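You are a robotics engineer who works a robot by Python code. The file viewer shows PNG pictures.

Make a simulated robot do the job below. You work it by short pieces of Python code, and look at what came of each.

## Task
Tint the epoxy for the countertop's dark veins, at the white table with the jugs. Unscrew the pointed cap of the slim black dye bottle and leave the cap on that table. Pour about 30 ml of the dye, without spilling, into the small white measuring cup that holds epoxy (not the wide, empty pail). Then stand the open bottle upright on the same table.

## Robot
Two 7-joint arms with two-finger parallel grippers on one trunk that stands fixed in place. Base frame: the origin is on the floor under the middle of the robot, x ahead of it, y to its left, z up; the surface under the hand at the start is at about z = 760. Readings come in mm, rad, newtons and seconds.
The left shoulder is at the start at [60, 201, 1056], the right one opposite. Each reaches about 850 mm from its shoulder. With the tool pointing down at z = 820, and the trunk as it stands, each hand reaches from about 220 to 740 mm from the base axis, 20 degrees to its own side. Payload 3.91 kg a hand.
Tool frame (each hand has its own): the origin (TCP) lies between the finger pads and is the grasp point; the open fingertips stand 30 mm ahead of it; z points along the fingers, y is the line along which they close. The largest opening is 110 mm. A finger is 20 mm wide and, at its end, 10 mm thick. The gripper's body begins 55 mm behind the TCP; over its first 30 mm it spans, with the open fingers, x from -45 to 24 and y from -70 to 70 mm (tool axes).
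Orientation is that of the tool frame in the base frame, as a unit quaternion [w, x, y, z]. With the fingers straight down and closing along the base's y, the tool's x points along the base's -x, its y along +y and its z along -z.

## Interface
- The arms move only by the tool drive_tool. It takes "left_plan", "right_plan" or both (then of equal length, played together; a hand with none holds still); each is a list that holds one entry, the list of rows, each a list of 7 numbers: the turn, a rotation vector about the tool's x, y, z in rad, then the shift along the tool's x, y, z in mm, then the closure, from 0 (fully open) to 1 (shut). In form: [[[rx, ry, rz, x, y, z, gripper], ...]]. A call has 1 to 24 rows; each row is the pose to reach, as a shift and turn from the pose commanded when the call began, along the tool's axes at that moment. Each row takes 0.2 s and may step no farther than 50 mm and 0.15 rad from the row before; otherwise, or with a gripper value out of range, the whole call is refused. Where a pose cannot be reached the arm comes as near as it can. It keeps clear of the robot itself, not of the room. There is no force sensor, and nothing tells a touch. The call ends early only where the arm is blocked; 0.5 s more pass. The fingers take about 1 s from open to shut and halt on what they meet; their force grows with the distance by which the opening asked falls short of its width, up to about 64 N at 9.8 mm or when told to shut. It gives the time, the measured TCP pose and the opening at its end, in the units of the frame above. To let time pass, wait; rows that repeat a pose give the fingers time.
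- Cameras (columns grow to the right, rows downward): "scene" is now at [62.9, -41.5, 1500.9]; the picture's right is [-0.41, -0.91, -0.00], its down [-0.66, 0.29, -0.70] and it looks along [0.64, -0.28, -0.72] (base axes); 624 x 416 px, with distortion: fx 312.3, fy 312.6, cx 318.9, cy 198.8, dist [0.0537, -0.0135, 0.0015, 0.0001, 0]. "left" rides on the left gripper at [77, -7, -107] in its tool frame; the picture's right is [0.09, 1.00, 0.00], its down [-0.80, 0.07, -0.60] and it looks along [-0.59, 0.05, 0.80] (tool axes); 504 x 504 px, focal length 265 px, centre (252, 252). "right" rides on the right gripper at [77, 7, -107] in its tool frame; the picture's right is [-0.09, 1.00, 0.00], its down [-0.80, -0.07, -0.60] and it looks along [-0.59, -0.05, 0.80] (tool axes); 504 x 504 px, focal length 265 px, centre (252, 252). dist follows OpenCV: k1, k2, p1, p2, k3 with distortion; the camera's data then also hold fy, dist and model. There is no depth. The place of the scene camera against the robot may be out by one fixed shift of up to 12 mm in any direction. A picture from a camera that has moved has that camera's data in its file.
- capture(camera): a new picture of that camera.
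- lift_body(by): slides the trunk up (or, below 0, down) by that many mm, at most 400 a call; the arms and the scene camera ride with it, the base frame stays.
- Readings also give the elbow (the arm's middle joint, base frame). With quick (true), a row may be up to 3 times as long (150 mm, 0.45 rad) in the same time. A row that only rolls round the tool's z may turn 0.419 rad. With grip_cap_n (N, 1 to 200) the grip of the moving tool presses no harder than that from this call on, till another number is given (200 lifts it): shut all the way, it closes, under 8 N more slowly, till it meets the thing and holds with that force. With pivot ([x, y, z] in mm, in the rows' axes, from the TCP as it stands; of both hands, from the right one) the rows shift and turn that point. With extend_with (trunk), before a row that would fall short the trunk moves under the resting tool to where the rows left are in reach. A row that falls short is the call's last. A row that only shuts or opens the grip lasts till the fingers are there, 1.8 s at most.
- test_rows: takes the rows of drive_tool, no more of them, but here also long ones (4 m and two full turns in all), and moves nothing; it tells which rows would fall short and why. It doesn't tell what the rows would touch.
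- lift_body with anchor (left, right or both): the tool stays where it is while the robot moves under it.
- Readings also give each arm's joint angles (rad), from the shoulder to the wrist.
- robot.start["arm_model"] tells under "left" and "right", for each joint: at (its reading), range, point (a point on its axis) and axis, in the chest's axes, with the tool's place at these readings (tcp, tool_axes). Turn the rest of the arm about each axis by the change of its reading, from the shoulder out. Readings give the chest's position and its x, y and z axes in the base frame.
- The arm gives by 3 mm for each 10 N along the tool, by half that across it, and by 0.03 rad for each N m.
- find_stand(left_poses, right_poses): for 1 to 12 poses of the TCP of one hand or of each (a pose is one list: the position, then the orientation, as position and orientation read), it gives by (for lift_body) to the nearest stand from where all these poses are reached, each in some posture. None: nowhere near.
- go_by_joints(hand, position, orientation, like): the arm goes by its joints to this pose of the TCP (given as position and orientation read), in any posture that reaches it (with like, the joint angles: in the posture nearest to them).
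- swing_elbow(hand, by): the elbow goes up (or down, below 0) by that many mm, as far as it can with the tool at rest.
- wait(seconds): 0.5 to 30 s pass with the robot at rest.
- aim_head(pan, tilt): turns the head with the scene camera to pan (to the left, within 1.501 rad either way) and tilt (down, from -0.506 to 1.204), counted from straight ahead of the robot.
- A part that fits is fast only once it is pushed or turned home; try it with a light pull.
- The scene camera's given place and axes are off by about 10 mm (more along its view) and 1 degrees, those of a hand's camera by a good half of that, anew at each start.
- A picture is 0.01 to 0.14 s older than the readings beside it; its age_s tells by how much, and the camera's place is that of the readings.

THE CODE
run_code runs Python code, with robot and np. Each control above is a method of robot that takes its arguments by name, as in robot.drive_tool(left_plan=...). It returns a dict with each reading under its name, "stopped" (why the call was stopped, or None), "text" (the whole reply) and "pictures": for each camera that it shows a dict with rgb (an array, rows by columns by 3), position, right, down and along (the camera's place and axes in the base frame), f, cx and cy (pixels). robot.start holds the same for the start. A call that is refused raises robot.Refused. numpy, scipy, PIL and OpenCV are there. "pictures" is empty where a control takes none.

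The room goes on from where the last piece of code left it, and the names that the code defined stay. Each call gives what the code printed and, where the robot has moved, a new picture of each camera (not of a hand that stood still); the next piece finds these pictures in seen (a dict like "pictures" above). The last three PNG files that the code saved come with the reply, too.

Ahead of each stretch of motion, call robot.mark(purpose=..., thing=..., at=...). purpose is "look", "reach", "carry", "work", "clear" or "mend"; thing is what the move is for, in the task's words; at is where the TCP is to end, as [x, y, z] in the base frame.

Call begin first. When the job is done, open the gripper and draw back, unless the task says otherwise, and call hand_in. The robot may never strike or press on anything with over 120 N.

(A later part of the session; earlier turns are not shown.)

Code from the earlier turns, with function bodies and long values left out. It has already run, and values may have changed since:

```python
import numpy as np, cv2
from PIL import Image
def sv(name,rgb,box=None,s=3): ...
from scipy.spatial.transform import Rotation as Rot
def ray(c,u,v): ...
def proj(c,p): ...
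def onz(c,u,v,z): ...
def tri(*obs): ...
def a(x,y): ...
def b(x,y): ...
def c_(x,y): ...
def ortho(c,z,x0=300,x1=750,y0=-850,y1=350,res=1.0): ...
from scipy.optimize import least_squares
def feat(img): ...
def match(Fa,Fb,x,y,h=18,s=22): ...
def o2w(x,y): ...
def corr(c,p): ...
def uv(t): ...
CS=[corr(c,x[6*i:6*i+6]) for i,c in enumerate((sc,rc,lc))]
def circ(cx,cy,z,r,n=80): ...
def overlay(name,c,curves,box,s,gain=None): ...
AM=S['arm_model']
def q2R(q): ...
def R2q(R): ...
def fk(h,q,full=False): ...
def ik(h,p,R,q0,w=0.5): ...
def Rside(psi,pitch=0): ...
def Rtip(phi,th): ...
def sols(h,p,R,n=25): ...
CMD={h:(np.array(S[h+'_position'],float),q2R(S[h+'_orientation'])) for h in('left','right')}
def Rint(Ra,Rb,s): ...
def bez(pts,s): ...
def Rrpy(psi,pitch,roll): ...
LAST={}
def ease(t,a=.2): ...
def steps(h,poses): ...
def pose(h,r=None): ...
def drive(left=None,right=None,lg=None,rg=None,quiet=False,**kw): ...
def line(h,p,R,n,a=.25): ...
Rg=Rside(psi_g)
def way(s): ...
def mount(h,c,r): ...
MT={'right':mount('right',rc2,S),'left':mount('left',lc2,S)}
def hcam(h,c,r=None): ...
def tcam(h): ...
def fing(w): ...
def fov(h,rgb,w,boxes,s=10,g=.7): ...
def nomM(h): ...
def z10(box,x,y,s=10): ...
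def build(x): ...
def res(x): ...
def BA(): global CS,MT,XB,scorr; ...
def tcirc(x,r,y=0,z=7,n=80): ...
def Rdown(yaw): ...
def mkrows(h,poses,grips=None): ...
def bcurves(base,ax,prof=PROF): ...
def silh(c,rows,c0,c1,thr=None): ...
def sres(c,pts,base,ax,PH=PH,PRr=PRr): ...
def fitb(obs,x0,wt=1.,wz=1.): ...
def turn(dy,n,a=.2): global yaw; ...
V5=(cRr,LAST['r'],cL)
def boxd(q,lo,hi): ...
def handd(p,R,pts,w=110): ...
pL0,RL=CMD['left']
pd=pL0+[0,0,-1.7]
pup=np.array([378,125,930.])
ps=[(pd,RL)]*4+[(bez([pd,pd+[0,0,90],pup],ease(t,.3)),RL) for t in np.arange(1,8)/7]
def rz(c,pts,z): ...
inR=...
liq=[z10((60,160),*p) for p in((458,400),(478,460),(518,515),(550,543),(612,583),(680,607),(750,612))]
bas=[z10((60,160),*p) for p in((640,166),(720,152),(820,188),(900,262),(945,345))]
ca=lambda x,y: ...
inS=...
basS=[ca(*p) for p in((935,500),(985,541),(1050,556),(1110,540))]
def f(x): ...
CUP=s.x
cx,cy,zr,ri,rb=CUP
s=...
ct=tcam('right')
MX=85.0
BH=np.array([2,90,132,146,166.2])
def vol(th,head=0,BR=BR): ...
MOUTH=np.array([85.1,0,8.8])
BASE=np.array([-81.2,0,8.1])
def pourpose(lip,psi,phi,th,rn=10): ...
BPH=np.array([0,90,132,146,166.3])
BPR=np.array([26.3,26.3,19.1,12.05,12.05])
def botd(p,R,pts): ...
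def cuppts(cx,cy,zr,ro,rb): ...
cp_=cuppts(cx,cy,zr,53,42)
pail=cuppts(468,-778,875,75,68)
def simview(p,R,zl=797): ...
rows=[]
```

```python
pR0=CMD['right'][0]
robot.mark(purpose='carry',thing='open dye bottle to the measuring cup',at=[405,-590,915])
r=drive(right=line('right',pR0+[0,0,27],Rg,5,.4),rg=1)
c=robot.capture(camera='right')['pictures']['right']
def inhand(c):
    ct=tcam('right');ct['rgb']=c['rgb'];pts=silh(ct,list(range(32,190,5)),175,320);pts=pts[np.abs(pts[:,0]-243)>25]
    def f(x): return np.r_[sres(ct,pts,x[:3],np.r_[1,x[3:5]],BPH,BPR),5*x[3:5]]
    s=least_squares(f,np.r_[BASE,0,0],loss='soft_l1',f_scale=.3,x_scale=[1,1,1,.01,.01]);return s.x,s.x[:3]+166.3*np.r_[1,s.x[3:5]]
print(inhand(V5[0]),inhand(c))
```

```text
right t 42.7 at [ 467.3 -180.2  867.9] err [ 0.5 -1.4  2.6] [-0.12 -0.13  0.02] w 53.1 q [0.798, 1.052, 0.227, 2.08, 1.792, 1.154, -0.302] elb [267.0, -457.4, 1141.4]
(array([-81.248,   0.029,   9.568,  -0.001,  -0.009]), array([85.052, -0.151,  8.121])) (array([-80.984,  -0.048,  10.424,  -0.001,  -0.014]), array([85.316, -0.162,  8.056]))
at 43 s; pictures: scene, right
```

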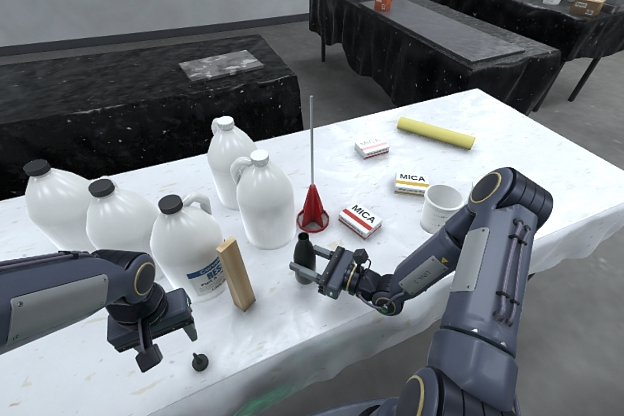

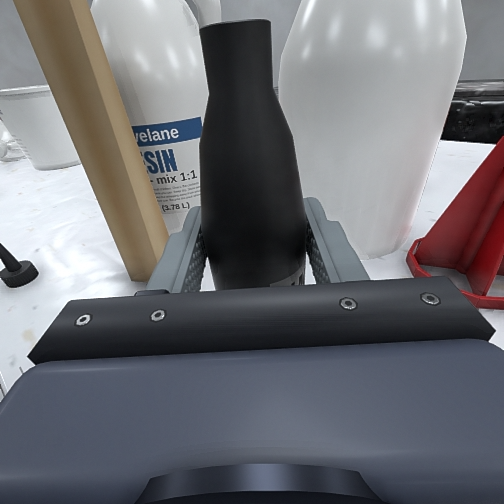

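```python
PSI,PHI=-55,-12;fd=np.array([np.cos(np.radians(PHI)),np.sin(np.radians(PHI))])
def lipz(th): return np.interp(th,[40,45,55,65,75,82,90,100],[985,972,945,927,916,909,903,900])
def PP(th,back=12): return pourpose(np.r_[np.array([cx,cy])-back*fd,lipz(th)],PSI,PHI,th)
for th in(40,45,50,55,60,65,75,82,90,95):
    p,R=PP(th);print(th,p.round(),botd(p,R,cp_).min().round(),handd(p,R,cp_,53).round())
pR0=CMD['right'][0];pe,Re=PP(45);n=24
def carry(s):
    k=np.clip((s-.45)/.55,0,1);th=45*(k*k*(2-k))
    return bez([pR0,[490,-290,915],[470,-470,950],[415,-545,935],pe],s),Rtip(PHI,th)@Rside(40+(PSI-40)*s)
ps=[carry(ease(t,.25)) for t in np.arange(1,n+1)/n];print(steps('right',ps))
print([(int(botd(p,R,cp_).min()),int(handd(p,R,cp_,53))) for p,R in ps[10:]])
seq=ps[1::2]+[PP(t) for t in(55,65,75,82,90,97)]
print(robot.test_rows(right_plan=[mkrows('right',seq)])['text']);print(robot.test_rows(right_plan=[mkrows('right',ps)])['text'])
q=np.array(LAST['r']['right_joint angles'])
for p,R in seq:
    q,e=ik('right',p,R,q);J=fk('right',q,True)[2];print('   ',p.round(),q.round(2),round(e,1),J[3].round(),J[5].round())
```

```text
40 [ 423. -592.  930.] 21.0 11.0
45 [ 419. -591.  923.] 21.0 4.0
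50 [ 415. -590.  916.] 19.0 2.0
55 [ 412. -589.  910.] 15.0 5.0
60 [ 409. -589.  908.] 15.0 11.0
65 [ 407. -588.  906.] 14.0 16.0
75 [ 405. -588.  910.] 14.0 26.0
82 [ 404. -588.  913.] 14.0 30.0
90 [ 406. -588.  919.] 14.0 34.0
95 [ 408. -588.  925.] 17.0 36.0
(np.float64(30.80548240372027), 0.14001016569238364)
[(129, 115), (103, 91), (80, 71), (61, 57), (47, 49), (36, 46), (30, 42), (26, 34), (25, 24), (23, 15), (22, 9), (21, 6), (21, 4), (20, 3)]
every row is in reach
every row is in reach
    [ 468. -187.  869.] [ 0.81  1.04  0.23  2.08  1.81  1.16 -0.3 ] 0.0 [ 262. -458. 1142.] [ 307. -314.  869.]
    [ 472. -214.  879.] [ 0.85  1.    0.24  2.11  1.88  1.18 -0.31] 0.0 [ 248. -464. 1154.] [ 300. -325.  879.]
    [ 475. -261.  895.] [ 0.91  0.92  0.24  2.14  1.97  1.21 -0.31] 0.0 [ 225. -471. 1174.] [ 288. -345.  895.]
    [ 474. -321.  911.] [ 0.98  0.84  0.25  2.16  2.08  1.25 -0.29] 0.0 [ 200. -475. 1195.] [ 275. -369.  911.]
    [ 468. -379.  923.] [ 1.05  0.78  0.25  2.16  2.19  1.28 -0.28] 0.0 [ 179. -476. 1211.] [ 263. -390.  923.]
    [ 458. -433.  931.] [ 1.09  0.73  0.25  2.16  2.33  1.3  -0.27] 0.0 [ 164. -475. 1224.] [ 255. -406.  933.]
    [ 446. -481.  934.] [ 1.09  0.63  0.24  2.16  2.54  1.2  -0.26] 0.0 [ 153. -461. 1250.] [ 253. -418.  957.]
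    [ 434. -521.  934.] [ 1.03  0.53  0.21  2.15  2.82  1.   -0.34] 0.0 [ 147. -438. 1280.] [ 262. -425.  990.]
    [ 424. -554.  931.] [-0.15  0.96 -1.29  2.1   2.84  0.91  0.57] 0.0 [ 333. -229. 1252.] [ 287. -429. 1018.]
    [ 420. -576.  927.] [-0.22  1.05 -1.39  2.02  2.84  0.63  0.62] 0.0 [ 347. -198. 1234.] [ 317. -431. 1030.]
    [ 419. -587.  924.] [-0.24  1.12 -1.42  1.96  2.84  0.47  0.65] 0.0 [ 356. -183. 1217.] [ 337. -432. 1030.]
    [ 419. -591.  923.] [-0.24  1.15 -1.43  1.94  2.84  0.42  0.66] 0.0 [ 360. -178. 1210.] [ 344. -432. 1029.]
    [ 412. -589.  910.] [-0.23  1.09 -1.38  1.9   2.72  0.26  0.61] 0.0 [ 352. -189. 1225.] [ 357. -434. 1032.]
    [ 407. -588.  906.] [-0.21  0.99 -1.29  1.84  2.61  0.04  0.52] 0.0 [ 337. -208. 1249.] [ 374. -438. 1042.]
    [ 405. -588.  910.] [-0.18  0.89 -1.17  1.76  2.56 -0.21  0.37] 0.0 [ 319. -231. 1270.] [ 396. -443. 1055.]
    [ 404. -588.  913.] [-0.14  0.85 -1.1   1.7   2.55 -0.37  0.26] 0.0 [ 312. -244. 1277.] [ 413. -446. 1062.]
    [ 406. -588.  919.] [-0.1   0.83 -1.02  1.61  2.57 -0.56  0.13] 0.0 [ 309. -255. 1277.] [ 435. -451. 1069.]
    [ 409. -588.  928.] [-0.07  0.83 -0.98  1.52  2.58 -0.72  0.01] 0.0 [ 310. -263. 1274.] [ 455. -455. 1076.]
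at 43 s; pictures: scene
```

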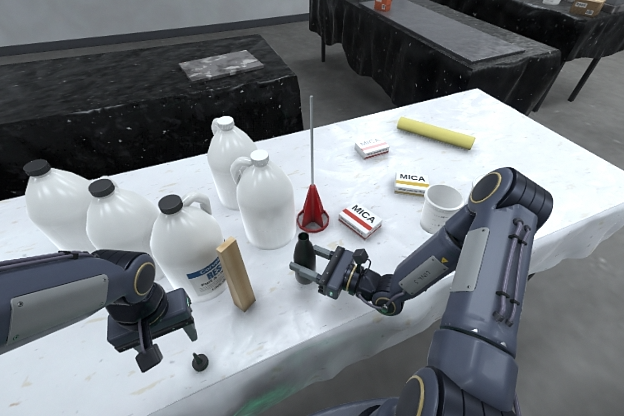

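```python
def ikc(h,p,R,q0):
    rg=np.array(AM[h]['range']);mid=rg.mean(1);hw=(rg[:,1]-rg[:,0])/2;q0=np.clip(q0,rg[:,0]+.021,rg[:,1]-.021)
    def r(q):
        pp,RR=fk(h,q);return np.r_[pp-p,200*Rot.from_matrix(R.T@RR).as_rotvec(),1.0*(q-q0),1.5*((q-mid)/hw)**3]
    s=least_squares(r,q0,bounds=(rg[:,0]+.02,rg[:,1]-.02));return s.x,np.linalg.norm(s.fun[:6])
def lipz(th): return np.interp(th,[40,45,55,65,75,82,90,100],[998,986,957,930,916,909,903,900])
rows=[]
for PSI,PHI in((0,-43),(-15,-58),(-30,-73),(-15,-63)):
    fd=np.array([np.cos(np.radians(PHI)),np.sin(np.radians(PHI))]);pe,Re=PP(45)
    def carry(s):
        k=np.clip((s-.4)/.6,0,1);th=45*(k*k*(2-k))
        return bez([pR0,[470,-260,920],np.r_[pe[:2]-70*fd,950],pe],s),Rtip(PHI,th)@Rside(40+(PSI-40)*s)
    seq=[carry(s) for s in np.linspace(0,1,9)[1:]]+[PP(t) for t in(55,65,75,82,90,97)]
    print(PSI,PHI,robot.test_rows(right_plan=[mkrows('right',seq)])['text'])
    q=np.array(LAST['r']['right_joint angles'])
    for i,(p,R) in enumerate(seq):
        q,e=ikc('right',p,R,q);J=fk('right',q,True)[2]
        if i>=3 and i not in(4,6): print('   ',p.round(),q.round(2),round(e,1),J[3].round(),J[5].round(),int(botd(p,R,cp_).min()),int(handd(p,R,cp_,53)),int(handd(p,R,pail,53)))
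    rows.append(np.hstack([simview(*PP(t)) for t in(65,75,82,90)]))
sv('b.png',np.vstack(rows),None,2)
```

```text
0 -43 every row is in reach
    [ 433. -383.  927.] [1.27 0.73 0.33 2.07 1.66 1.16 0.05] 0.0 [ 127. -489. 1219.] [ 240. -453.  930.] 163 123 240
    [ 418. -493.  939.] [1.29 0.56 0.21 1.9  1.58 1.05 0.67] 0.0 [ 110. -460. 1266.] [ 223. -534.  985.] 78 58 162
    [ 434. -561.  937.] [1.09 0.5  0.02 1.66 1.29 0.84 1.44] 0.0 [ 136. -438. 1284.] [ 261. -591. 1043.] 30 15 109
    [ 429. -556.  922.] [ 1.01  0.52 -0.07  1.61  1.14  0.88  1.69] 0.0 [ 150. -436. 1281.] [ 271. -600. 1044.] 24 6 103
    [ 425. -553.  909.] [ 0.93  0.56 -0.17  1.54  1.02  0.95  1.93] 0.0 [ 168. -435. 1274.] [ 284. -612. 1045.] 16 15 99
    [ 424. -551.  910.] [ 0.84  0.6  -0.28  1.44  0.92  1.08  2.17] 0.0 [ 186. -430. 1269.] [ 300. -627. 1055.] 13 25 99
    [ 423. -551.  913.] [ 0.79  0.63 -0.37  1.36  0.88  1.2   2.31] 0.0 [ 202. -427. 1262.] [ 313. -639. 1062.] 13 30 97
    [ 425. -552.  919.] [ 0.74  0.69 -0.45  1.25  0.85  1.34  2.46] 0.0 [ 218. -426. 1251.] [ 329. -654. 1069.] 14 34 87
    [ 426. -554.  928.] [ 0.72  0.74 -0.51  1.14  0.84  1.48  2.59] 0.0 [ 231. -427. 1239.] [ 344. -669. 1076.] 17 37 81
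-15 -58 every row is in reach
    [ 446. -371.  927.] [ 1.27  0.76  0.41  2.15  1.9   1.13 -0.15] 0.0 [ 130. -494. 1208.] [ 246. -415.  929.] 171 136 259
    [ 438. -475.  939.] [1.3  0.56 0.35 2.06 1.97 0.94 0.39] 0.0 [ 108. -462. 1264.] [ 237. -477.  981.] 84 63 184
    [ 450. -546.  937.] [1.16 0.45 0.25 1.84 1.71 0.52 1.17] 0.0 [ 118. -432. 1295.] [ 275. -530. 1043.] 30 15 118
    [ 446. -540.  922.] [1.08 0.46 0.14 1.79 1.43 0.53 1.57] 0.0 [ 132. -429. 1294.] [ 282. -541. 1044.] 24 7 125
    [ 444. -536.  909.] [ 0.96  0.49 -0.01  1.72  1.2   0.62  1.93] 0.0 [ 151. -425. 1291.] [ 291. -556. 1045.] 16 15 125
    [ 442. -534.  910.] [ 0.83  0.51 -0.18  1.63  1.04  0.77  2.24] 0.0 [ 172. -417. 1290.] [ 303. -575. 1055.] 13 25 116
    [ 442. -533.  913.] [ 0.74  0.55 -0.33  1.55  0.99  0.92  2.41] 0.0 [ 190. -411. 1286.] [ 313. -590. 1062.] 13 30 105
    [ 443. -535.  919.] [ 0.65  0.6  -0.47  1.45  0.98  1.09  2.57] 0.0 [ 212. -405. 1277.] [ 324. -609. 1069.] 14 34 94
    [ 445. -537.  928.] [ 0.6   0.66 -0.59  1.35  0.99  1.26  2.69] 0.0 [ 231. -402. 1266.] [ 336. -627. 1076.] 17 37 87
-30 -73 every row is in reach
    [ 462. -363.  927.] [ 1.24  0.82  0.49  2.2   2.15  1.14 -0.35] 0.0 [ 140. -500. 1192.] [ 257. -380.  928.] 176 145 272
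    [ 461. -463.  939.] [1.26 0.62 0.48 2.14 2.43 0.96 0.05] 0.0 [ 119. -471. 1250.] [ 263. -425.  976.] 87 66 198
    [ 469. -536.  937.] [0.92 0.43 0.13 1.94 2.54 0.45 0.63] 0.0 [ 146. -412. 1305.] [ 305. -475. 1043.] 30 15 126
    [ 467. -529.  922.] [0.96 0.45 0.16 1.9  2.23 0.33 1.03] 0.0 [ 144. -418. 1300.] [ 308. -487. 1044.] 24 7 135
    [ 466. -524.  909.] [0.97 0.47 0.16 1.84 1.68 0.3  1.67] 0.0 [ 146. -423. 1295.] [ 314. -504. 1045.] 16 15 146
    [ 465. -522.  910.] [ 0.78  0.47 -0.11  1.76  1.27  0.47  2.25] 0.0 [ 169. -406. 1300.] [ 320. -525. 1055.] 13 25 129
    [ 465. -521.  913.] [ 0.66  0.5  -0.29  1.69  1.16  0.63  2.48] 0.0 [ 187. -396. 1300.] [ 325. -542. 1062.] 13 30 118
    [ 466. -523.  919.] [ 0.55  0.55 -0.48  1.6   1.12  0.84  2.66] 0.0 [ 210. -386. 1295.] [ 332. -564. 1069.] 14 34 106
    [ 466. -525.  928.] [ 0.47  0.61 -0.64  1.51  1.14  1.03  2.79] 0.0 [ 232. -379. 1286.] [ 338. -584. 1076.] 17 37 98
-15 -63 every row is in reach
    [ 451. -368.  927.] [ 1.26  0.77  0.42  2.15  1.91  1.12 -0.16] 0.0 [ 133. -494. 1206.] [ 251. -412.  929.] 173 136 261
    [ 445. -471.  939.] [1.31 0.59 0.38 2.05 2.   0.95 0.36] 0.0 [ 109. -468. 1257.] [ 243. -472.  975.] 85 64 185
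    [ 456. -543.  937.] [1.2  0.48 0.3  1.86 1.82 0.54 1.09] 0.0 [ 117. -439. 1288.] [ 276. -525. 1034.] 30 14 122
    [ 453. -536.  921.] [1.14 0.49 0.22 1.81 1.57 0.53 1.47] 0.0 [ 126. -438. 1286.] [ 281. -535. 1034.] 24 5 128
    [ 450. -531.  908.] [1.05 0.51 0.1  1.75 1.33 0.6  1.83] 0.0 [ 142. -436. 1284.] [ 288. -549. 1033.] 16 14 128
    [ 449. -529.  909.] [ 0.93  0.52 -0.06  1.67  1.15  0.73  2.17] 0.0 [ 160. -428. 1285.] [ 297. -567. 1042.] 13 24 112
    [ 449. -529.  913.] [ 0.84  0.54 -0.19  1.6   1.08  0.85  2.36] 0.0 [ 176. -421. 1284.] [ 305. -581. 1049.] 13 30 102
    [ 450. -530.  919.] [ 0.75  0.58 -0.33  1.51  1.05  1.01  2.54] 0.0 [ 195. -416. 1278.] [ 314. -600. 1056.] 14 34 91
    [ 451. -533.  927.] [ 0.68  0.62 -0.46  1.43  1.05  1.17  2.68] 0.0 [ 213. -411. 1271.] [ 323. -617. 1063.] 17 37 84
at 43 s; pictures: scene
```

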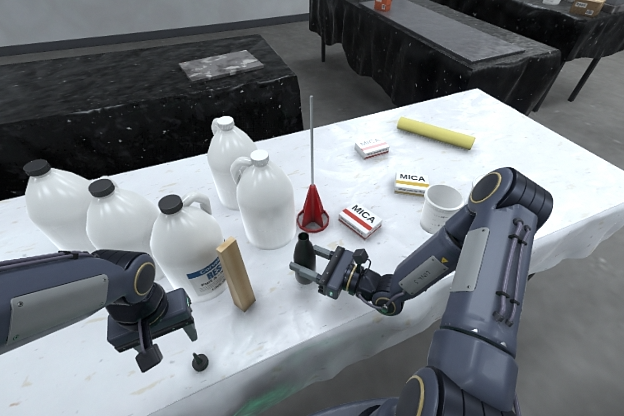

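```python
PSI,PHI=-2,-46;fd=np.array([np.cos(np.radians(PHI)),np.sin(np.radians(PHI))])
def lipz(th): return np.interp(th,[40,50,55,65,75,82,90,100],[995,972,956,930,915,908,902,900])
def backf(th): return np.interp(th,[55,72],[25,12])
def PP(th): return pourpose(np.r_[np.array([cx,cy])-backf(th)*fd,lipz(th)],PSI,PHI,th)
print([(th,int(botd(*PP(th),cp_).min()),int(handd(*PP(th),cp_,53))) for th in(50,55,60,65,70,75,82,90)])
pe,Re=PP(50);n=24
def carry(s):
    k=np.clip((s-.35)/.65,0,1);th=50*(k*k*(2-k))
    return bez([pR0,[470,-260,915],np.r_[pe[:2]-55*fd,950],pe],s),Rtip(PHI,th)@Rside(40+(PSI-40)*s)
ps=[carry(ease(t,.3)) for t in np.arange(1,n+1)/n];print(steps('right',ps))
print([(int(botd(p,R,cp_).min()),int(handd(p,R,cp_,53))) for p,R in ps[12:]])
t=robot.test_rows(right_plan=[mkrows('right',ps)]);print(t['text'])
if 'short' not in t['text'] and steps('right',ps)[1]<.15:
    robot.mark(purpose='carry',thing='open dye bottle to the measuring cup',at=[float(v) for v in pe])
    r=drive(right=ps,rg=1)
```

```text
[(50, 37, 19), (55, 32, 16), (60, 26, 17), (65, 19, 20), (70, 15, 22), (75, 13, 25), (82, 12, 30), (90, 13, 34)]
(np.float64(28.62716509079741), 0.11453225208441)
[(146, 116), (125, 107), (106, 85), (89, 67), (75, 53), (63, 42), (55, 34), (48, 28), (43, 24), (40, 21), (38, 20), (37, 19)]
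every row is in reach
right t 48.0 at [ 424.8 -544.7  931.3] err [-0.5  1.   1.5] [-0.05 -0.21 -0.02] w 53.1 q [1.011, 0.468, -0.077, 1.731, 1.319, 0.841, 1.489] elb [141.0, -423.8, 1296.3]
at 48 s; pictures: scene, right
```

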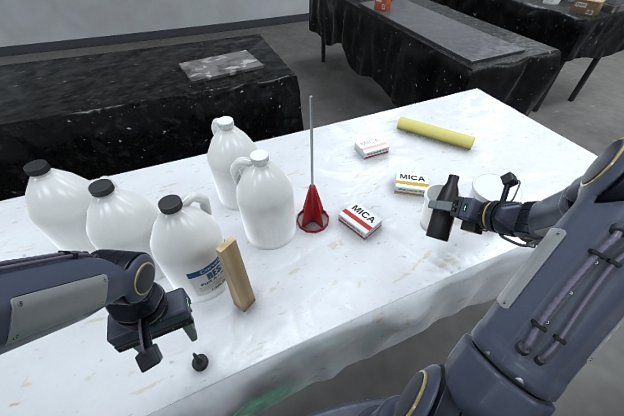

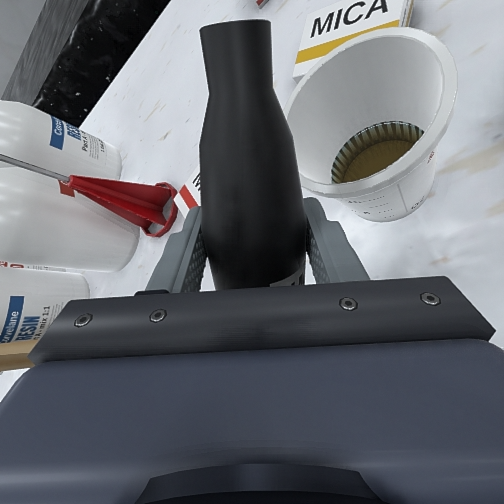

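```python
W50=(seen['right'],LAST['r']);c50=hcam('right',seen['right']);print(inhand(seen['right']))
cur=[circ(cx,cy,zr,ri),circ(cx,cy,zr,52),circ(cx,cy,795,42),circ(cx,cy,760,41)]
overlay('a.png',c50,cur,(275,15,470,235),6,1.3)
sv('b.png',seen['right']['rgb'],(320,110,445,230),11)
```

```text
(array([-81.252,  -0.069,   8.652,  -0.001,  -0.002]), array([85.048, -0.156,  8.269]))
at 48 s; pictures: a.png, b.png
```

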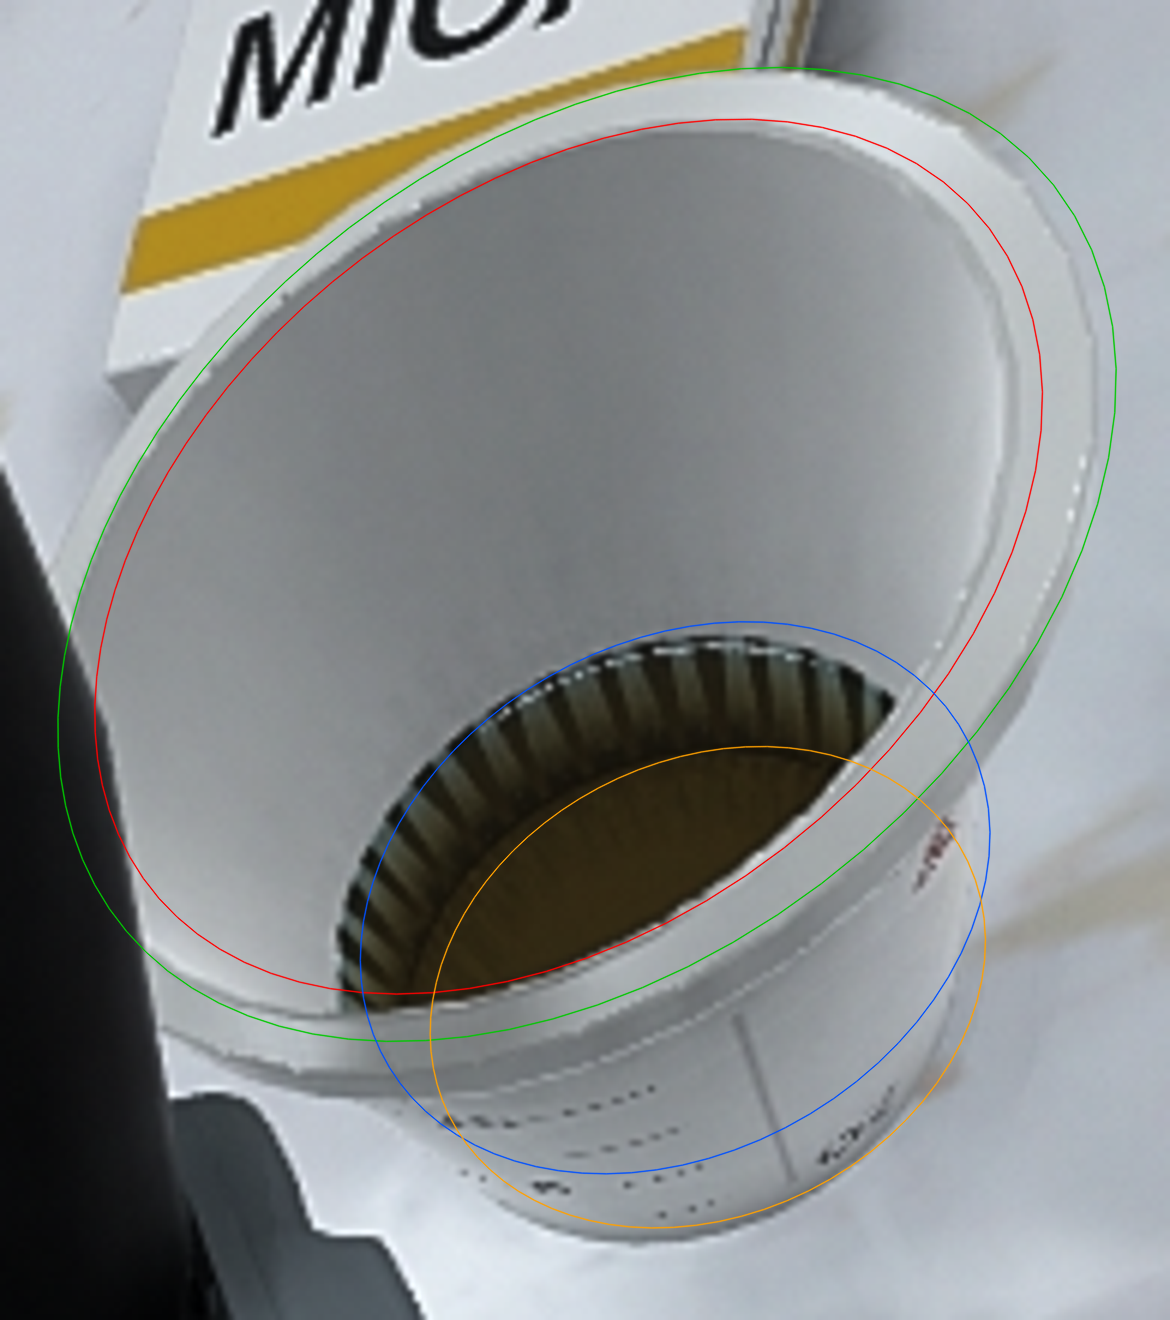

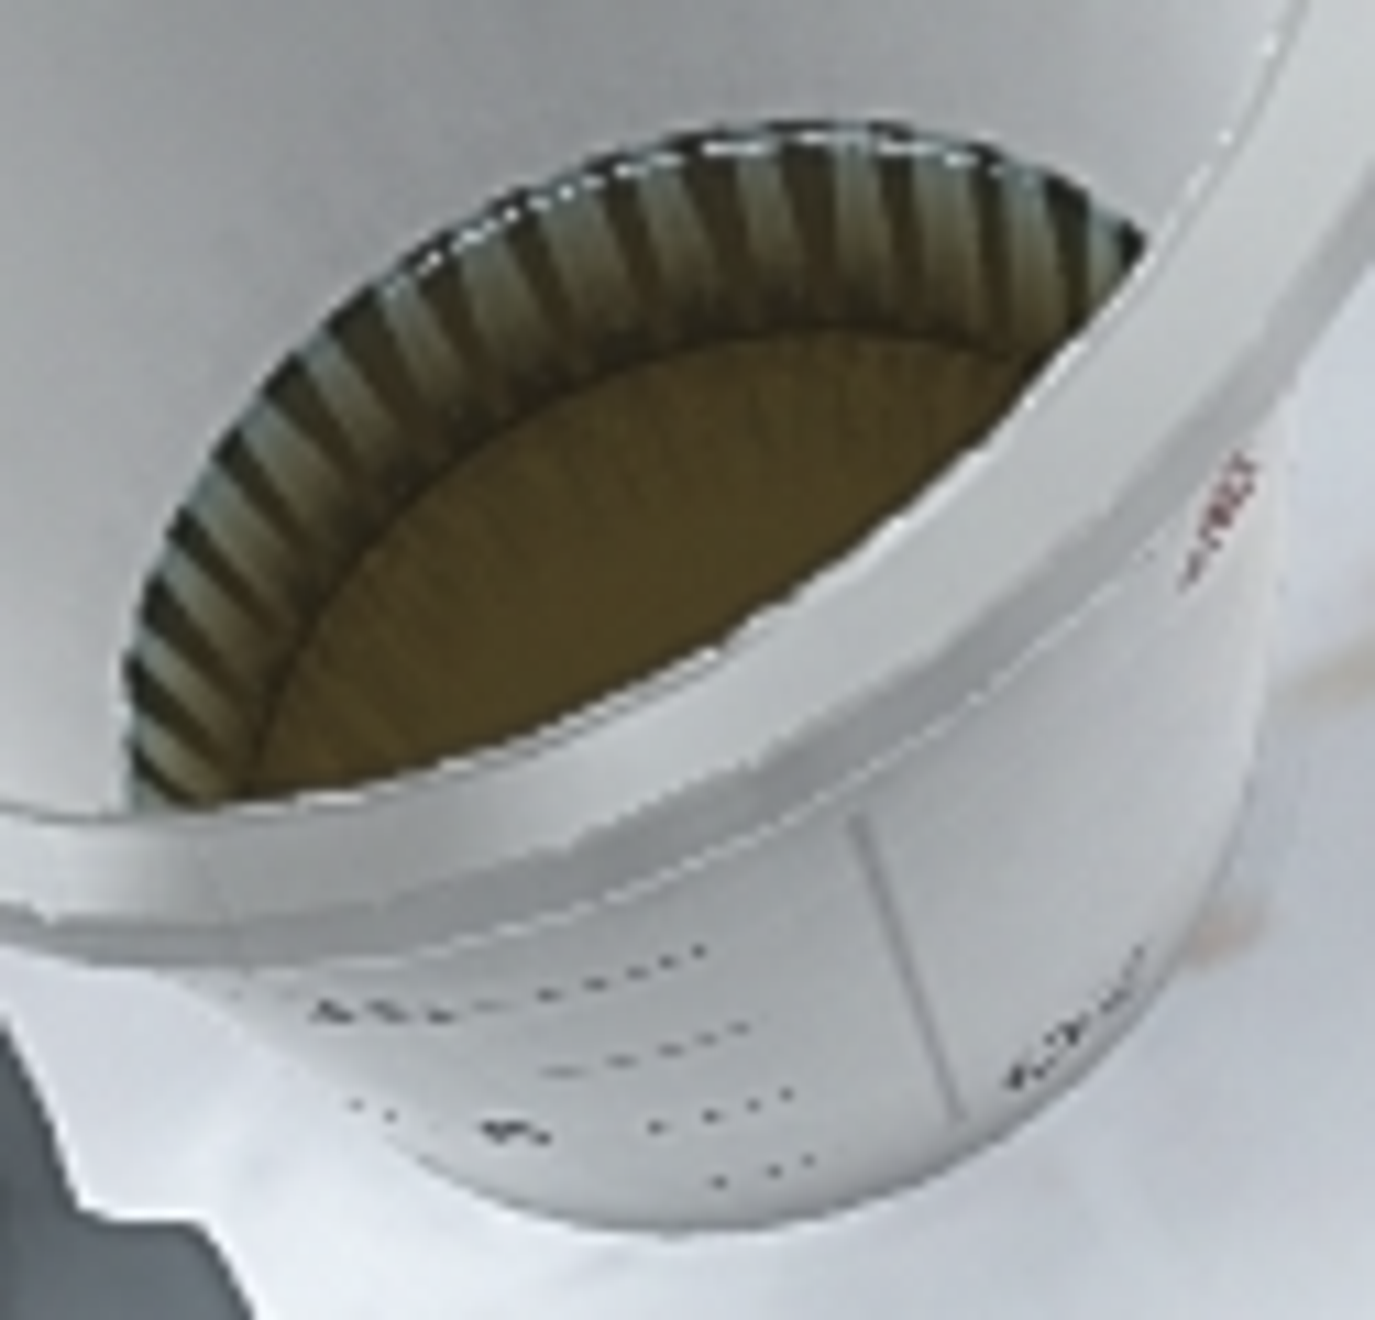

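```python
from scipy.ndimage import map_coordinates,gaussian_filter1d
def gray(c): return np.asarray(c['rgb']).astype(float).mean(2)
def polar(c,cx,cy,z,rs,angs,g=None):
    g=gray(c) if g is None else g
    A,Rr_=np.meshgrid(np.radians(angs),rs,indexing='ij')
    q=proj(c,np.stack([cx+Rr_.ravel()*np.cos(A.ravel()),cy+Rr_.ravel()*np.sin(A.ravel()),np.full(A.size,z)],1))
    return map_coordinates(g,[q[:,1],q[:,0]],order=1,cval=np.nan).reshape(A.shape)
zz=lambda x,y:z10((275,15),x,y,6)
in50=[zz(*p) for p in((150,455),(215,378),(290,300),(420,208),(560,150),(680,131),(790,133),(900,170),(975,250),(1012,370),(1000,490),(962,600),(895,705),(800,810),(700,892),(600,953),(480,997),(370,1013),(260,1005),(170,965))]
bas50=[zz(*p) for p in((540,1225),(640,1243),(740,1228),(840,1170),(920,1080))]
flo50=[z10((320,110),*p,11) for p in((258,750),(300,630),(400,497),(520,412),(660,348),(820,322),(950,338),(1020,358))]
liq50=[z10((320,110),*p,11) for p in((126,760),(124,660),(150,568),(232,432),(325,322),(430,240),(520,190),(680,135),(800,117),(900,122),(1000,148),(1085,192),(1140,232))]
g=lambda c,p,z,r,x:np.linalg.norm(rz(c,p,z)[:,:2]-x[:2],axis=1)-r
def f(x):
    cx,cy,zr,ri,rb,zl,rl=x
    return np.r_[g(c50,in50,zr,ri,x)/.4,g(c50,bas50,760,rb,x)/.5,g(c50,liq50,zl,rl,x)/.3,g(CS[1],inR,zr,ri,x)/3,g(CS[1],bas,760,rb,x)/3,g(CS[0],inS,zr,ri,x)/4,g(CS[1],liq,zl,rl,x)/3]
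s=least_squares(f,[499,-613,879,47,40,795,42]);print(s.x,np.sqrt(np.diag(np.linalg.inv(s.jac.T@s.jac))));print(s.fun.round(1))
cx,cy,zr,ri,rb,zl0,rl0=s.x
print('floor r at z',[(z,g(c50,flo50,z,0,s.x).round(1)) for z in(762,765,770)])
pm_=polar(c50,cx,cy,zr,np.arange(38,60,.1),np.arange(-180,180,.5));pl_=polar(c50,cx,cy,zl0,np.arange(30,50,.1),np.arange(-180,180,.5))
sv('a.png',np.nan_to_num(np.vstack([pm_.T,pl_.T])),None,2)
overlay('b.png',c50,[circ(cx,cy,zr,ri),circ(cx,cy,zl0,rl0),circ(cx,cy,760,rb)],(275,15,470,235),6,1.3);
```

```text
[ 496.674 -610.121  884.11    46.433   39.062  801.381   41.099] [0.814 0.099 1.027 0.319 0.716 1.665 0.418]
[-0.2 -2.2 -1.  -0.3 -0.3 -0.5  1.   2.6  2.2  1.6  0.5  0.1 -1.1 -1.9 -1.7 -0.8 -0.4 -0.   1.2  1.3  0.9  0.3  0.6 -1.  -0.6 -0.6  1.8  1.5 -1.2
 -0.3 -0.2 -0.3 -0.3  0.5  0.4 -0.1 -0.8 -0.6  0.2  0.4  0.4  0.1 -0.5 -0.7 -0.3  0.3 -0.2  0.3  0.7 -0.4 -0.1 -0.4 -0.5  0.1  0.5 -0.5 -1.1 -1.4
 -0.8 -0.2  0.2  0.1  0.2  0.4 -0.   0.2  0.3  0.2  0.3  0.4  0.3]
floor r at z [(762, array([43.8, 45.4, 46.5, 46.1, 45.9, 45. , 43.7, 43.2])), (765, array([42.5, 43.8, 44.7, 44.2, 44.1, 43.4, 42.3, 42. ])), (770, array([40.4, 41.2, 41.7, 41.2, 41.2, 40.7, 40. , 40. ]))]
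at 48 s; pictures: a.png, b.png
```

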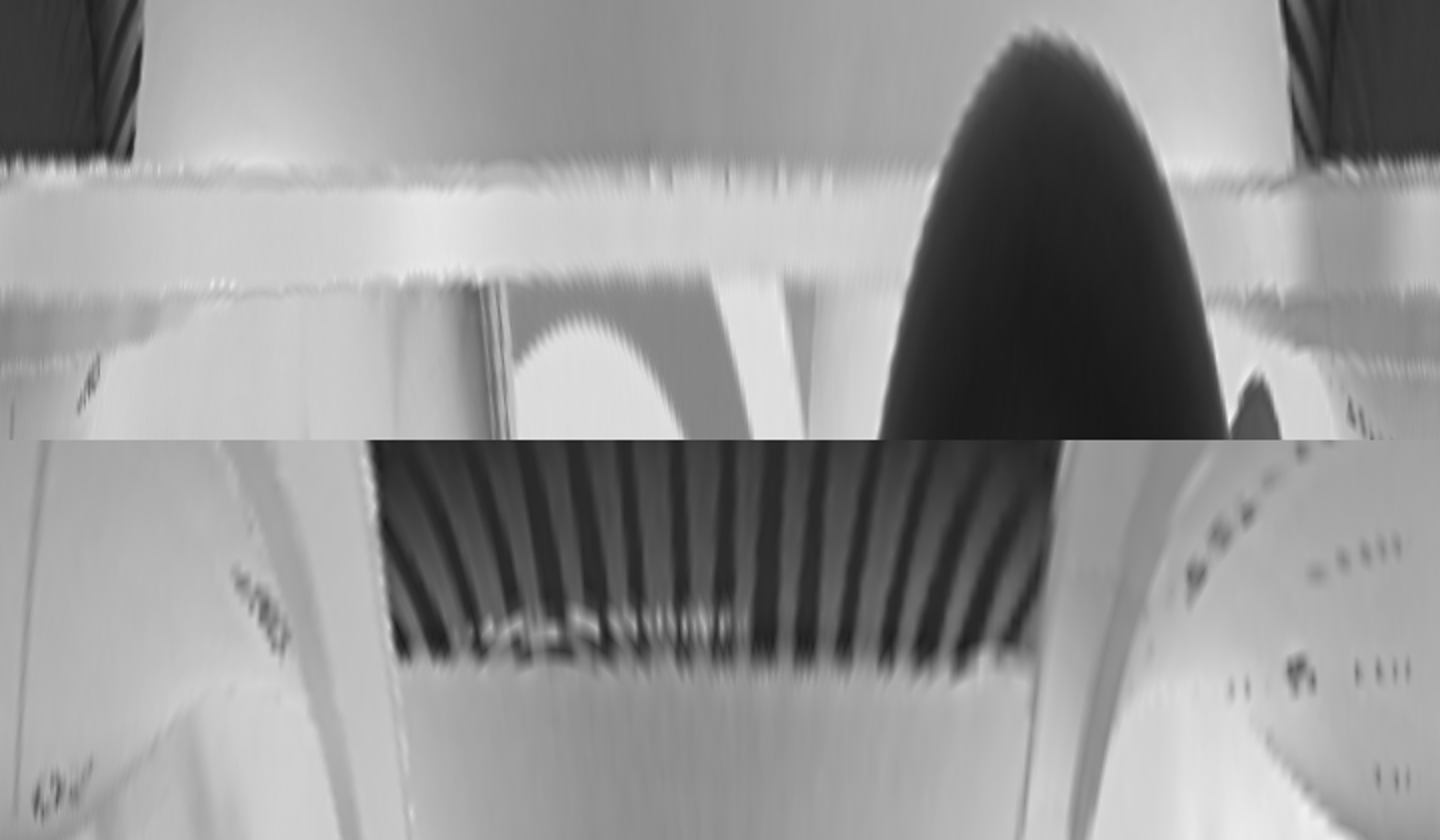

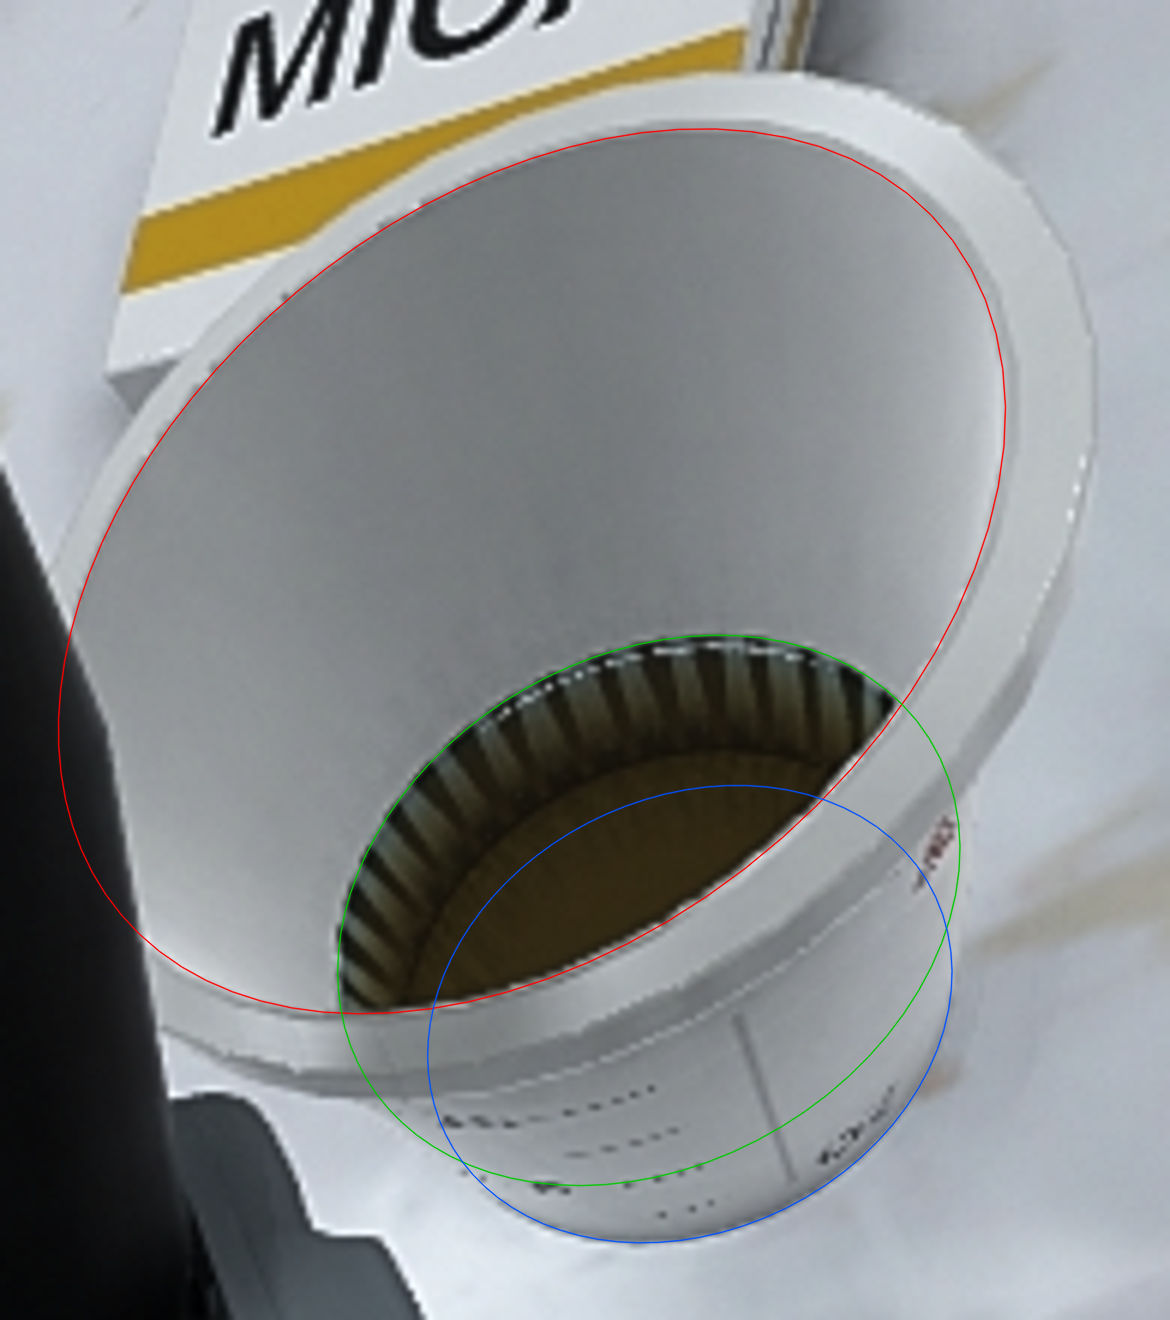

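```python
cp_=cuppts(cx,cy,zr,53,40)
def lipz(th): return np.interp(th,[40,50,55,65,75,82,90,100],[997,974,958,934,920,913,907,905])
print([(th,int(botd(*PP(th),cp_).min()),int(handd(*PP(th),cp_,53))) for th in(50,55,60,65,70,75,82,90)])
TH=50.
def tilt(th,n,quiet=True,a=.35):
    global TH
    ps=[PP(TH+(th-TH)*ease(t,a)) for t in np.arange(1,n+1)/n];TH=th
    return drive(right=ps,rg=1,quiet=quiet)
def tiltof(r):
    p,R=pose('right',r);return float(np.degrees(np.arccos(R[2,0])))
robot.mark(purpose='work',thing='pour about 30 ml of dye into the measuring cup',at=[float(v) for v in PP(80)[0]])
r=tilt(66,9,False);print(tiltof(r),r['pictures'].keys())
```

```text
[(50, 34, 16), (55, 30, 15), (60, 24, 18), (65, 18, 20), (70, 14, 22), (75, 12, 25), (82, 12, 30), (90, 12, 34)]
right t 50.0 at [ 423.3 -541.3  914.5] err [1.2 0.4 1.6] [-0.26 -0.1  -0.06] w 53.1 q [0.918, 0.517, -0.173, 1.614, 1.058, 0.913, 1.929] elb [160.3, -425.4, 1287.2]
65.74381584076599 dict_keys([])
at 50 s; pictures: scene, right
```

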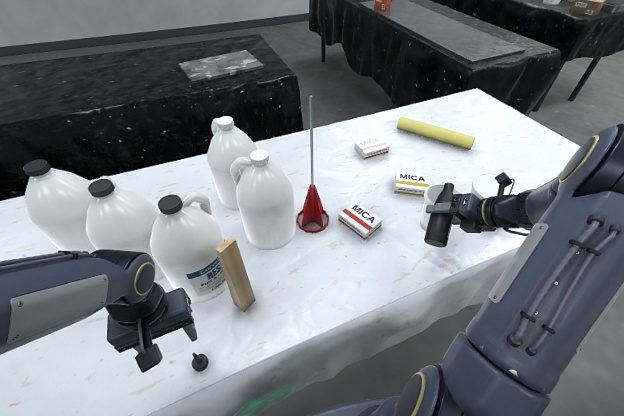

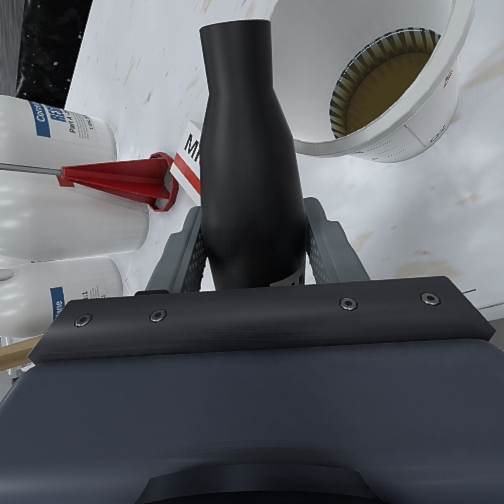

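```python
W66=(seen['right'],LAST['r'])
SL=(ri-rl0)/(zr-zl0)
BM=cv2.dilate(((gray(V5[0])<85)&(np.abs(np.arange(504)[None,:]-250)<62)&(np.arange(504)[:,None]>15)).astype(np.uint8),np.ones((9,9),np.uint8))>0
BM[190:,150:380]=True;BM[270:]=True
def okpx(q):
    m=(q[:,0]>4)&(q[:,0]<499)&(q[:,1]>4)&(q[:,1]<499);i=np.clip(q.round().astype(int),0,503);return m&~BM[i[:,1],i[:,0]]
def thru(c,pts,z):
    o=np.array(c['position']);t=(z-o[2])/(pts[:,2]-o[2]);return np.hypot(*(o[:2]+t[:,None]*(pts[:,:2]-o[:2])-[cx,cy]).T)
def ring(z,r,an): return np.stack([cx+r*np.cos(np.radians(an)),cy+r*np.sin(np.radians(an)),np.full(len(an),z)],1)
def edge(c,z,r,an,w,st=.05):
    rs=np.arange(r-w,r+w,st);Pp=polar(c,cx,cy,z,rs,an);out=[]
    for a_,l in zip(an,Pp):
        if np.isnan(l).any(): continue
        hi=np.median(l[-int(1/st):]);lo=l.min()
        if hi-lo<45: continue
        m=hi-.4*(hi-lo);k=np.where(l<m)[0][-1]
        if k>=len(l)-2: continue
        re=rs[k]+st*(m-l[k])/(l[k+1]-l[k]);out.append(proj(c,ring(z,re,np.array([a_])))[0])
    return np.array(out)
def level(pic,r,zg,dbg=False):
    c=hcam('right',pic,r);an=np.arange(-180,180,1.5)
    Lp=ring(zg,rl0+SL*(zg-zl0),an);m=okpx(proj(c,Lp))&(thru(c,Lp,zr)<ri-3.5)
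    le=edge(c,zg,rl0+SL*(zg-zl0),an[m],4.5)
    Rp=ring(zr,ri,an);m=okpx(proj(c,Rp))&(thru(c,Rp,zg)<rl0-4)
    re=edge(c,zr,ri,an[m],2.5)
    def rays(p): 
        d=np.stack([(p[:,0]-252)/265.4,(p[:,1]-252)/265.4,np.ones(len(p))],1)@np.array([c['right'],c['down'],c['along']]);return d
    dl,dr=rays(le),rays(re)
    def rad(d,o,z): return np.hypot(*(o[:2]+((z-o[2])/d[:,2])[:,None]*d[:,:2]-[cx,cy]).T)
    def f(x):
        o=np.array(c['position'])+x[:3]
        return np.r_[(rad(dl,o,x[3])-rl0-SL*(x[3]-zl0))/.5,(rad(dr,o,zr)-ri)/.4,x[:3]/.7]
    s=least_squares(f,[0,0,0,zg],loss='soft_l1')
    raw=least_squares(lambda x:rad(dl,np.array(c['position']),x[0])-rl0-SL*(x[0]-zl0),[zg],loss='soft_l1',f_scale=.4).x[0]
    if dbg: print('n',len(le),len(re),'off',s.x[:3].round(2),'rms',np.std(s.fun[:len(le)]*.5).round(2),np.std(s.fun[len(le):-3]*.4).round(2))
    return s.x[3],raw,le,re
for W in(W50,W66):
    z,raw,le,re=level(*W,zl0,True);print(z,raw)
c66=hcam('right',*W66)
im=overlay(None,c66,[circ(cx,cy,zr,ri),circ(cx,cy,zl0,rl0),circ(cx,cy,760,rb)],(260,0,490,175),7,1.)
for q in np.vstack([le,re]): cv2.circle(im,tuple(((q+.5-[260,0])*7).round().astype(int)),2,(255,0,255),-1)
Image.fromarray(im).save('a.png')
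for i in range(3):
    k=robot.capture(camera='right');print(level(k['pictures']['right'],W66[1],zl0)[:2],k['text'][:200])
```

```text
n 96 41 off [-0.32 -0.21  0.02] rms 0.39 0.13
800.8739290167227 801.2361591119494
n 104 39 off [-0.39  0.45  0.05] rms 0.28 0.11
800.7523984130852 801.1375191306306
(np.float64(800.7485134692233), np.float64(801.1340167325408)) taken
(np.float64(800.7527450203409), np.float64(801.1386492538609)) taken
(np.float64(800.7494810190797), np.float64(801.1372493809582)) taken
at 50 s; pictures: a.png
```

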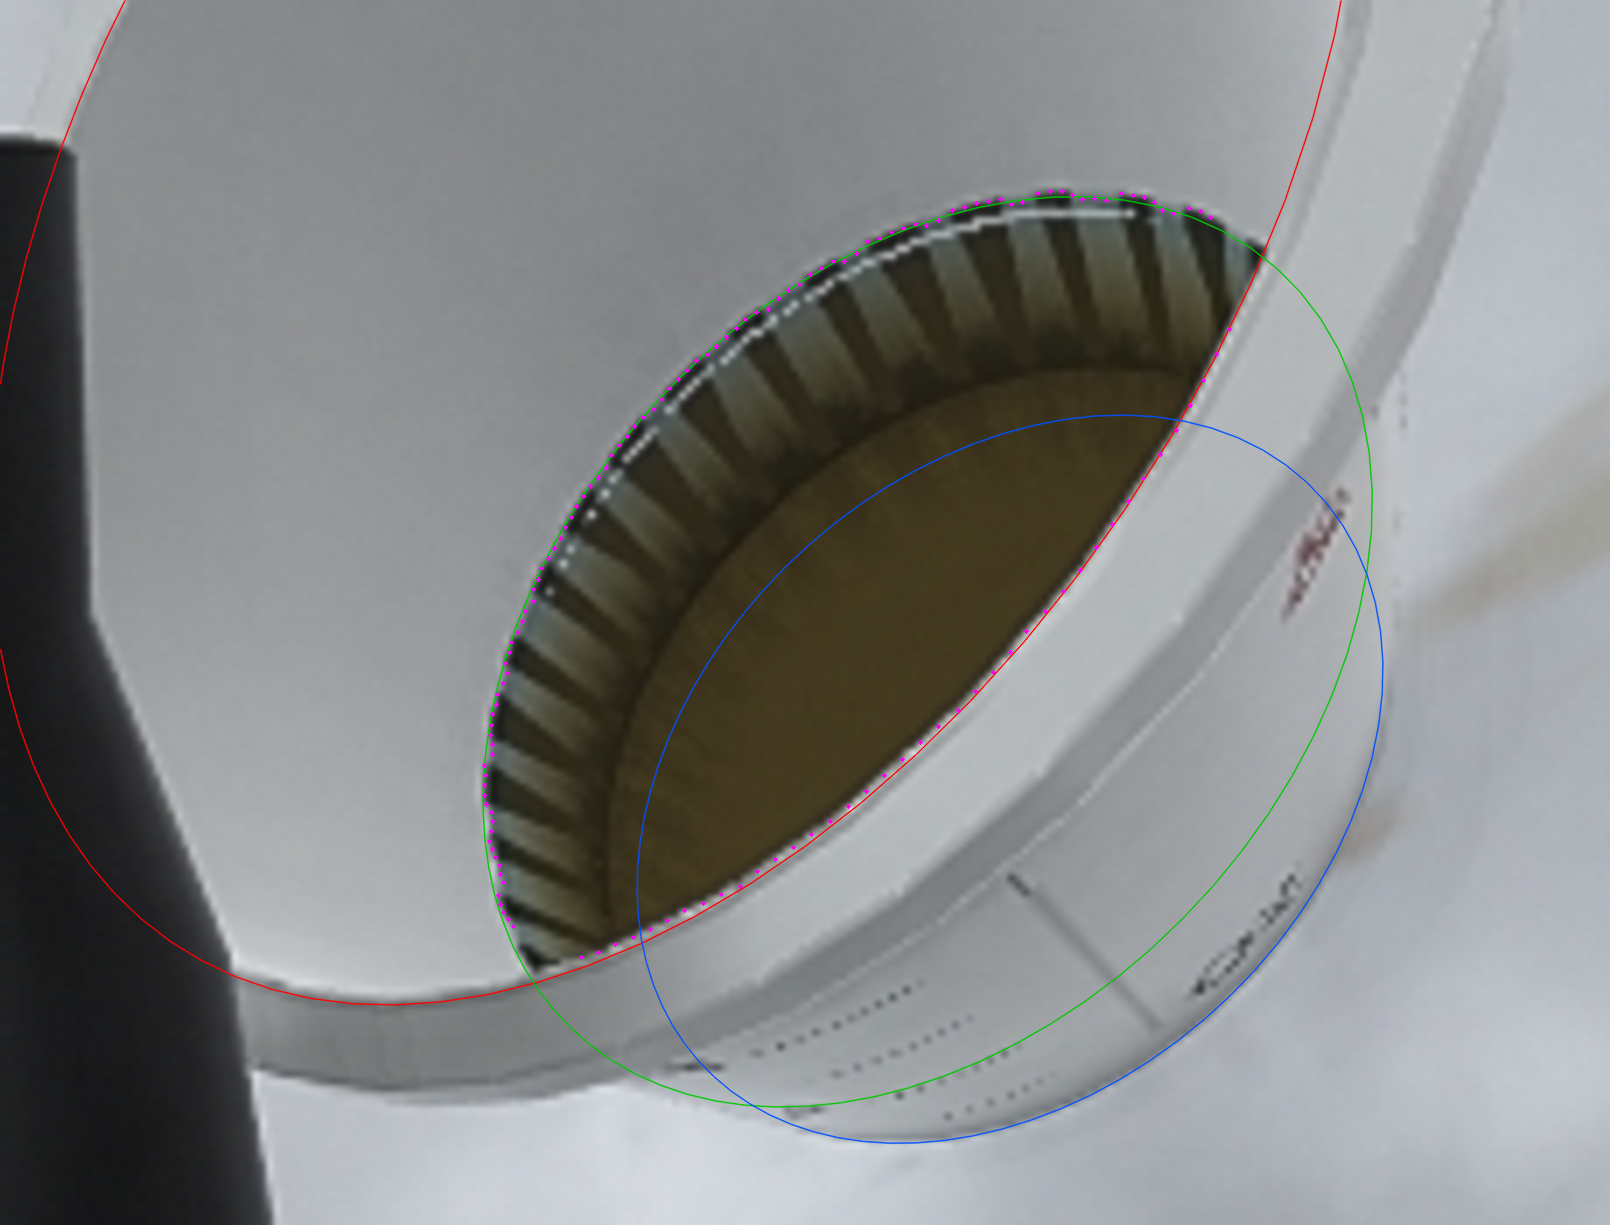

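```python
import time
Z0=800.8
def ml(z): return np.pi*(rl0+SL*((z+Z0)/2-zl0))**2*(z-Z0)/1000
UU,VV=np.meshgrid(np.arange(268,470),np.arange(0,150))
BM2=cv2.dilate((gray(W66[0])<95).astype(np.uint8)*((np.arange(504)[None,:]<305)&(np.arange(504)[None,:]>190)),np.ones((5,5),np.uint8))>0
def stream(pic,r,zg):
    c=hcam('right',pic,r);o=np.array(c['position'])
    d=np.stack([(UU-252)/265.4,(VV-252)/265.4,np.ones(UU.shape)],-1)@np.array([c['right'],c['down'],c['along']])
    rad=lambda z:np.hypot(o[0]+(z-o[2])/d[...,2]*d[...,0]-cx,o[1]+(z-o[2])/d[...,2]*d[...,1]-cy)
    m=(rad(zr)<ri-1)&(rad(zg+8)>rl0+2.5)&~BM2[VV,UU]
    gimg=gray(pic)[VV,UU];med=cv2.medianBlur(gimg.astype(np.uint8),21).astype(float)
    return int(((gimg<np.maximum(.8*med,90))&m).sum())
print(stream(*W66,Z0))
LOG=[];ZG=Z0
def look(r):
    global ZG
    pic=robot.capture(camera='right')['pictures']['right'];s=stream(pic,r,ZG)
    try: z,raw,le,re=level(pic,r,ZG)
    except Exception as ex: z=raw=np.nan;le=re=[]
    if np.isfinite(z) and abs(z-ZG)<5: ZG=max(Z0,z)
    LOG.append((pic,r,TH,s,z));print('t',r['clock'],'th',TH,round(tiltof(r),2),'stream',s,'z',round(z,2),'raw',round(raw,2),'ml',round(ml(z),1),len(le),len(re))
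    return s,ml(z)
if stream(*W66,Z0)==0:
  for th in (70,73,75.5,77.5,79,80.5,82,83.5,85):
    r=tilt(th,3 if th<74 else 2,a=.45);s,v=look(r)
    if s>3 or not v<3.5: break
sv('a.png',LOG[-1][0]['rgb'],(190,0,504,180),5)
```

```text
0
t 50.8 th 70 69.63 stream 0 z 800.89 raw 801.15 ml 0.5 98 38
t 51.7 th 73 72.67 stream 0 z 800.95 raw 800.8 ml 0.8 75 39
t 52.4 th 75.5 74.97 stream 0 z 801.17 raw 800.77 ml 1.9 69 35
t 53.2 th 77.5 77.12 stream 0 z 800.51 raw 801.26 ml -1.5 67 33
t 54.0 th 79 78.95 stream 0 z 801.56 raw 799.4 ml 4.0 63 30
at 54 s; pictures: scene, right, a.png
```

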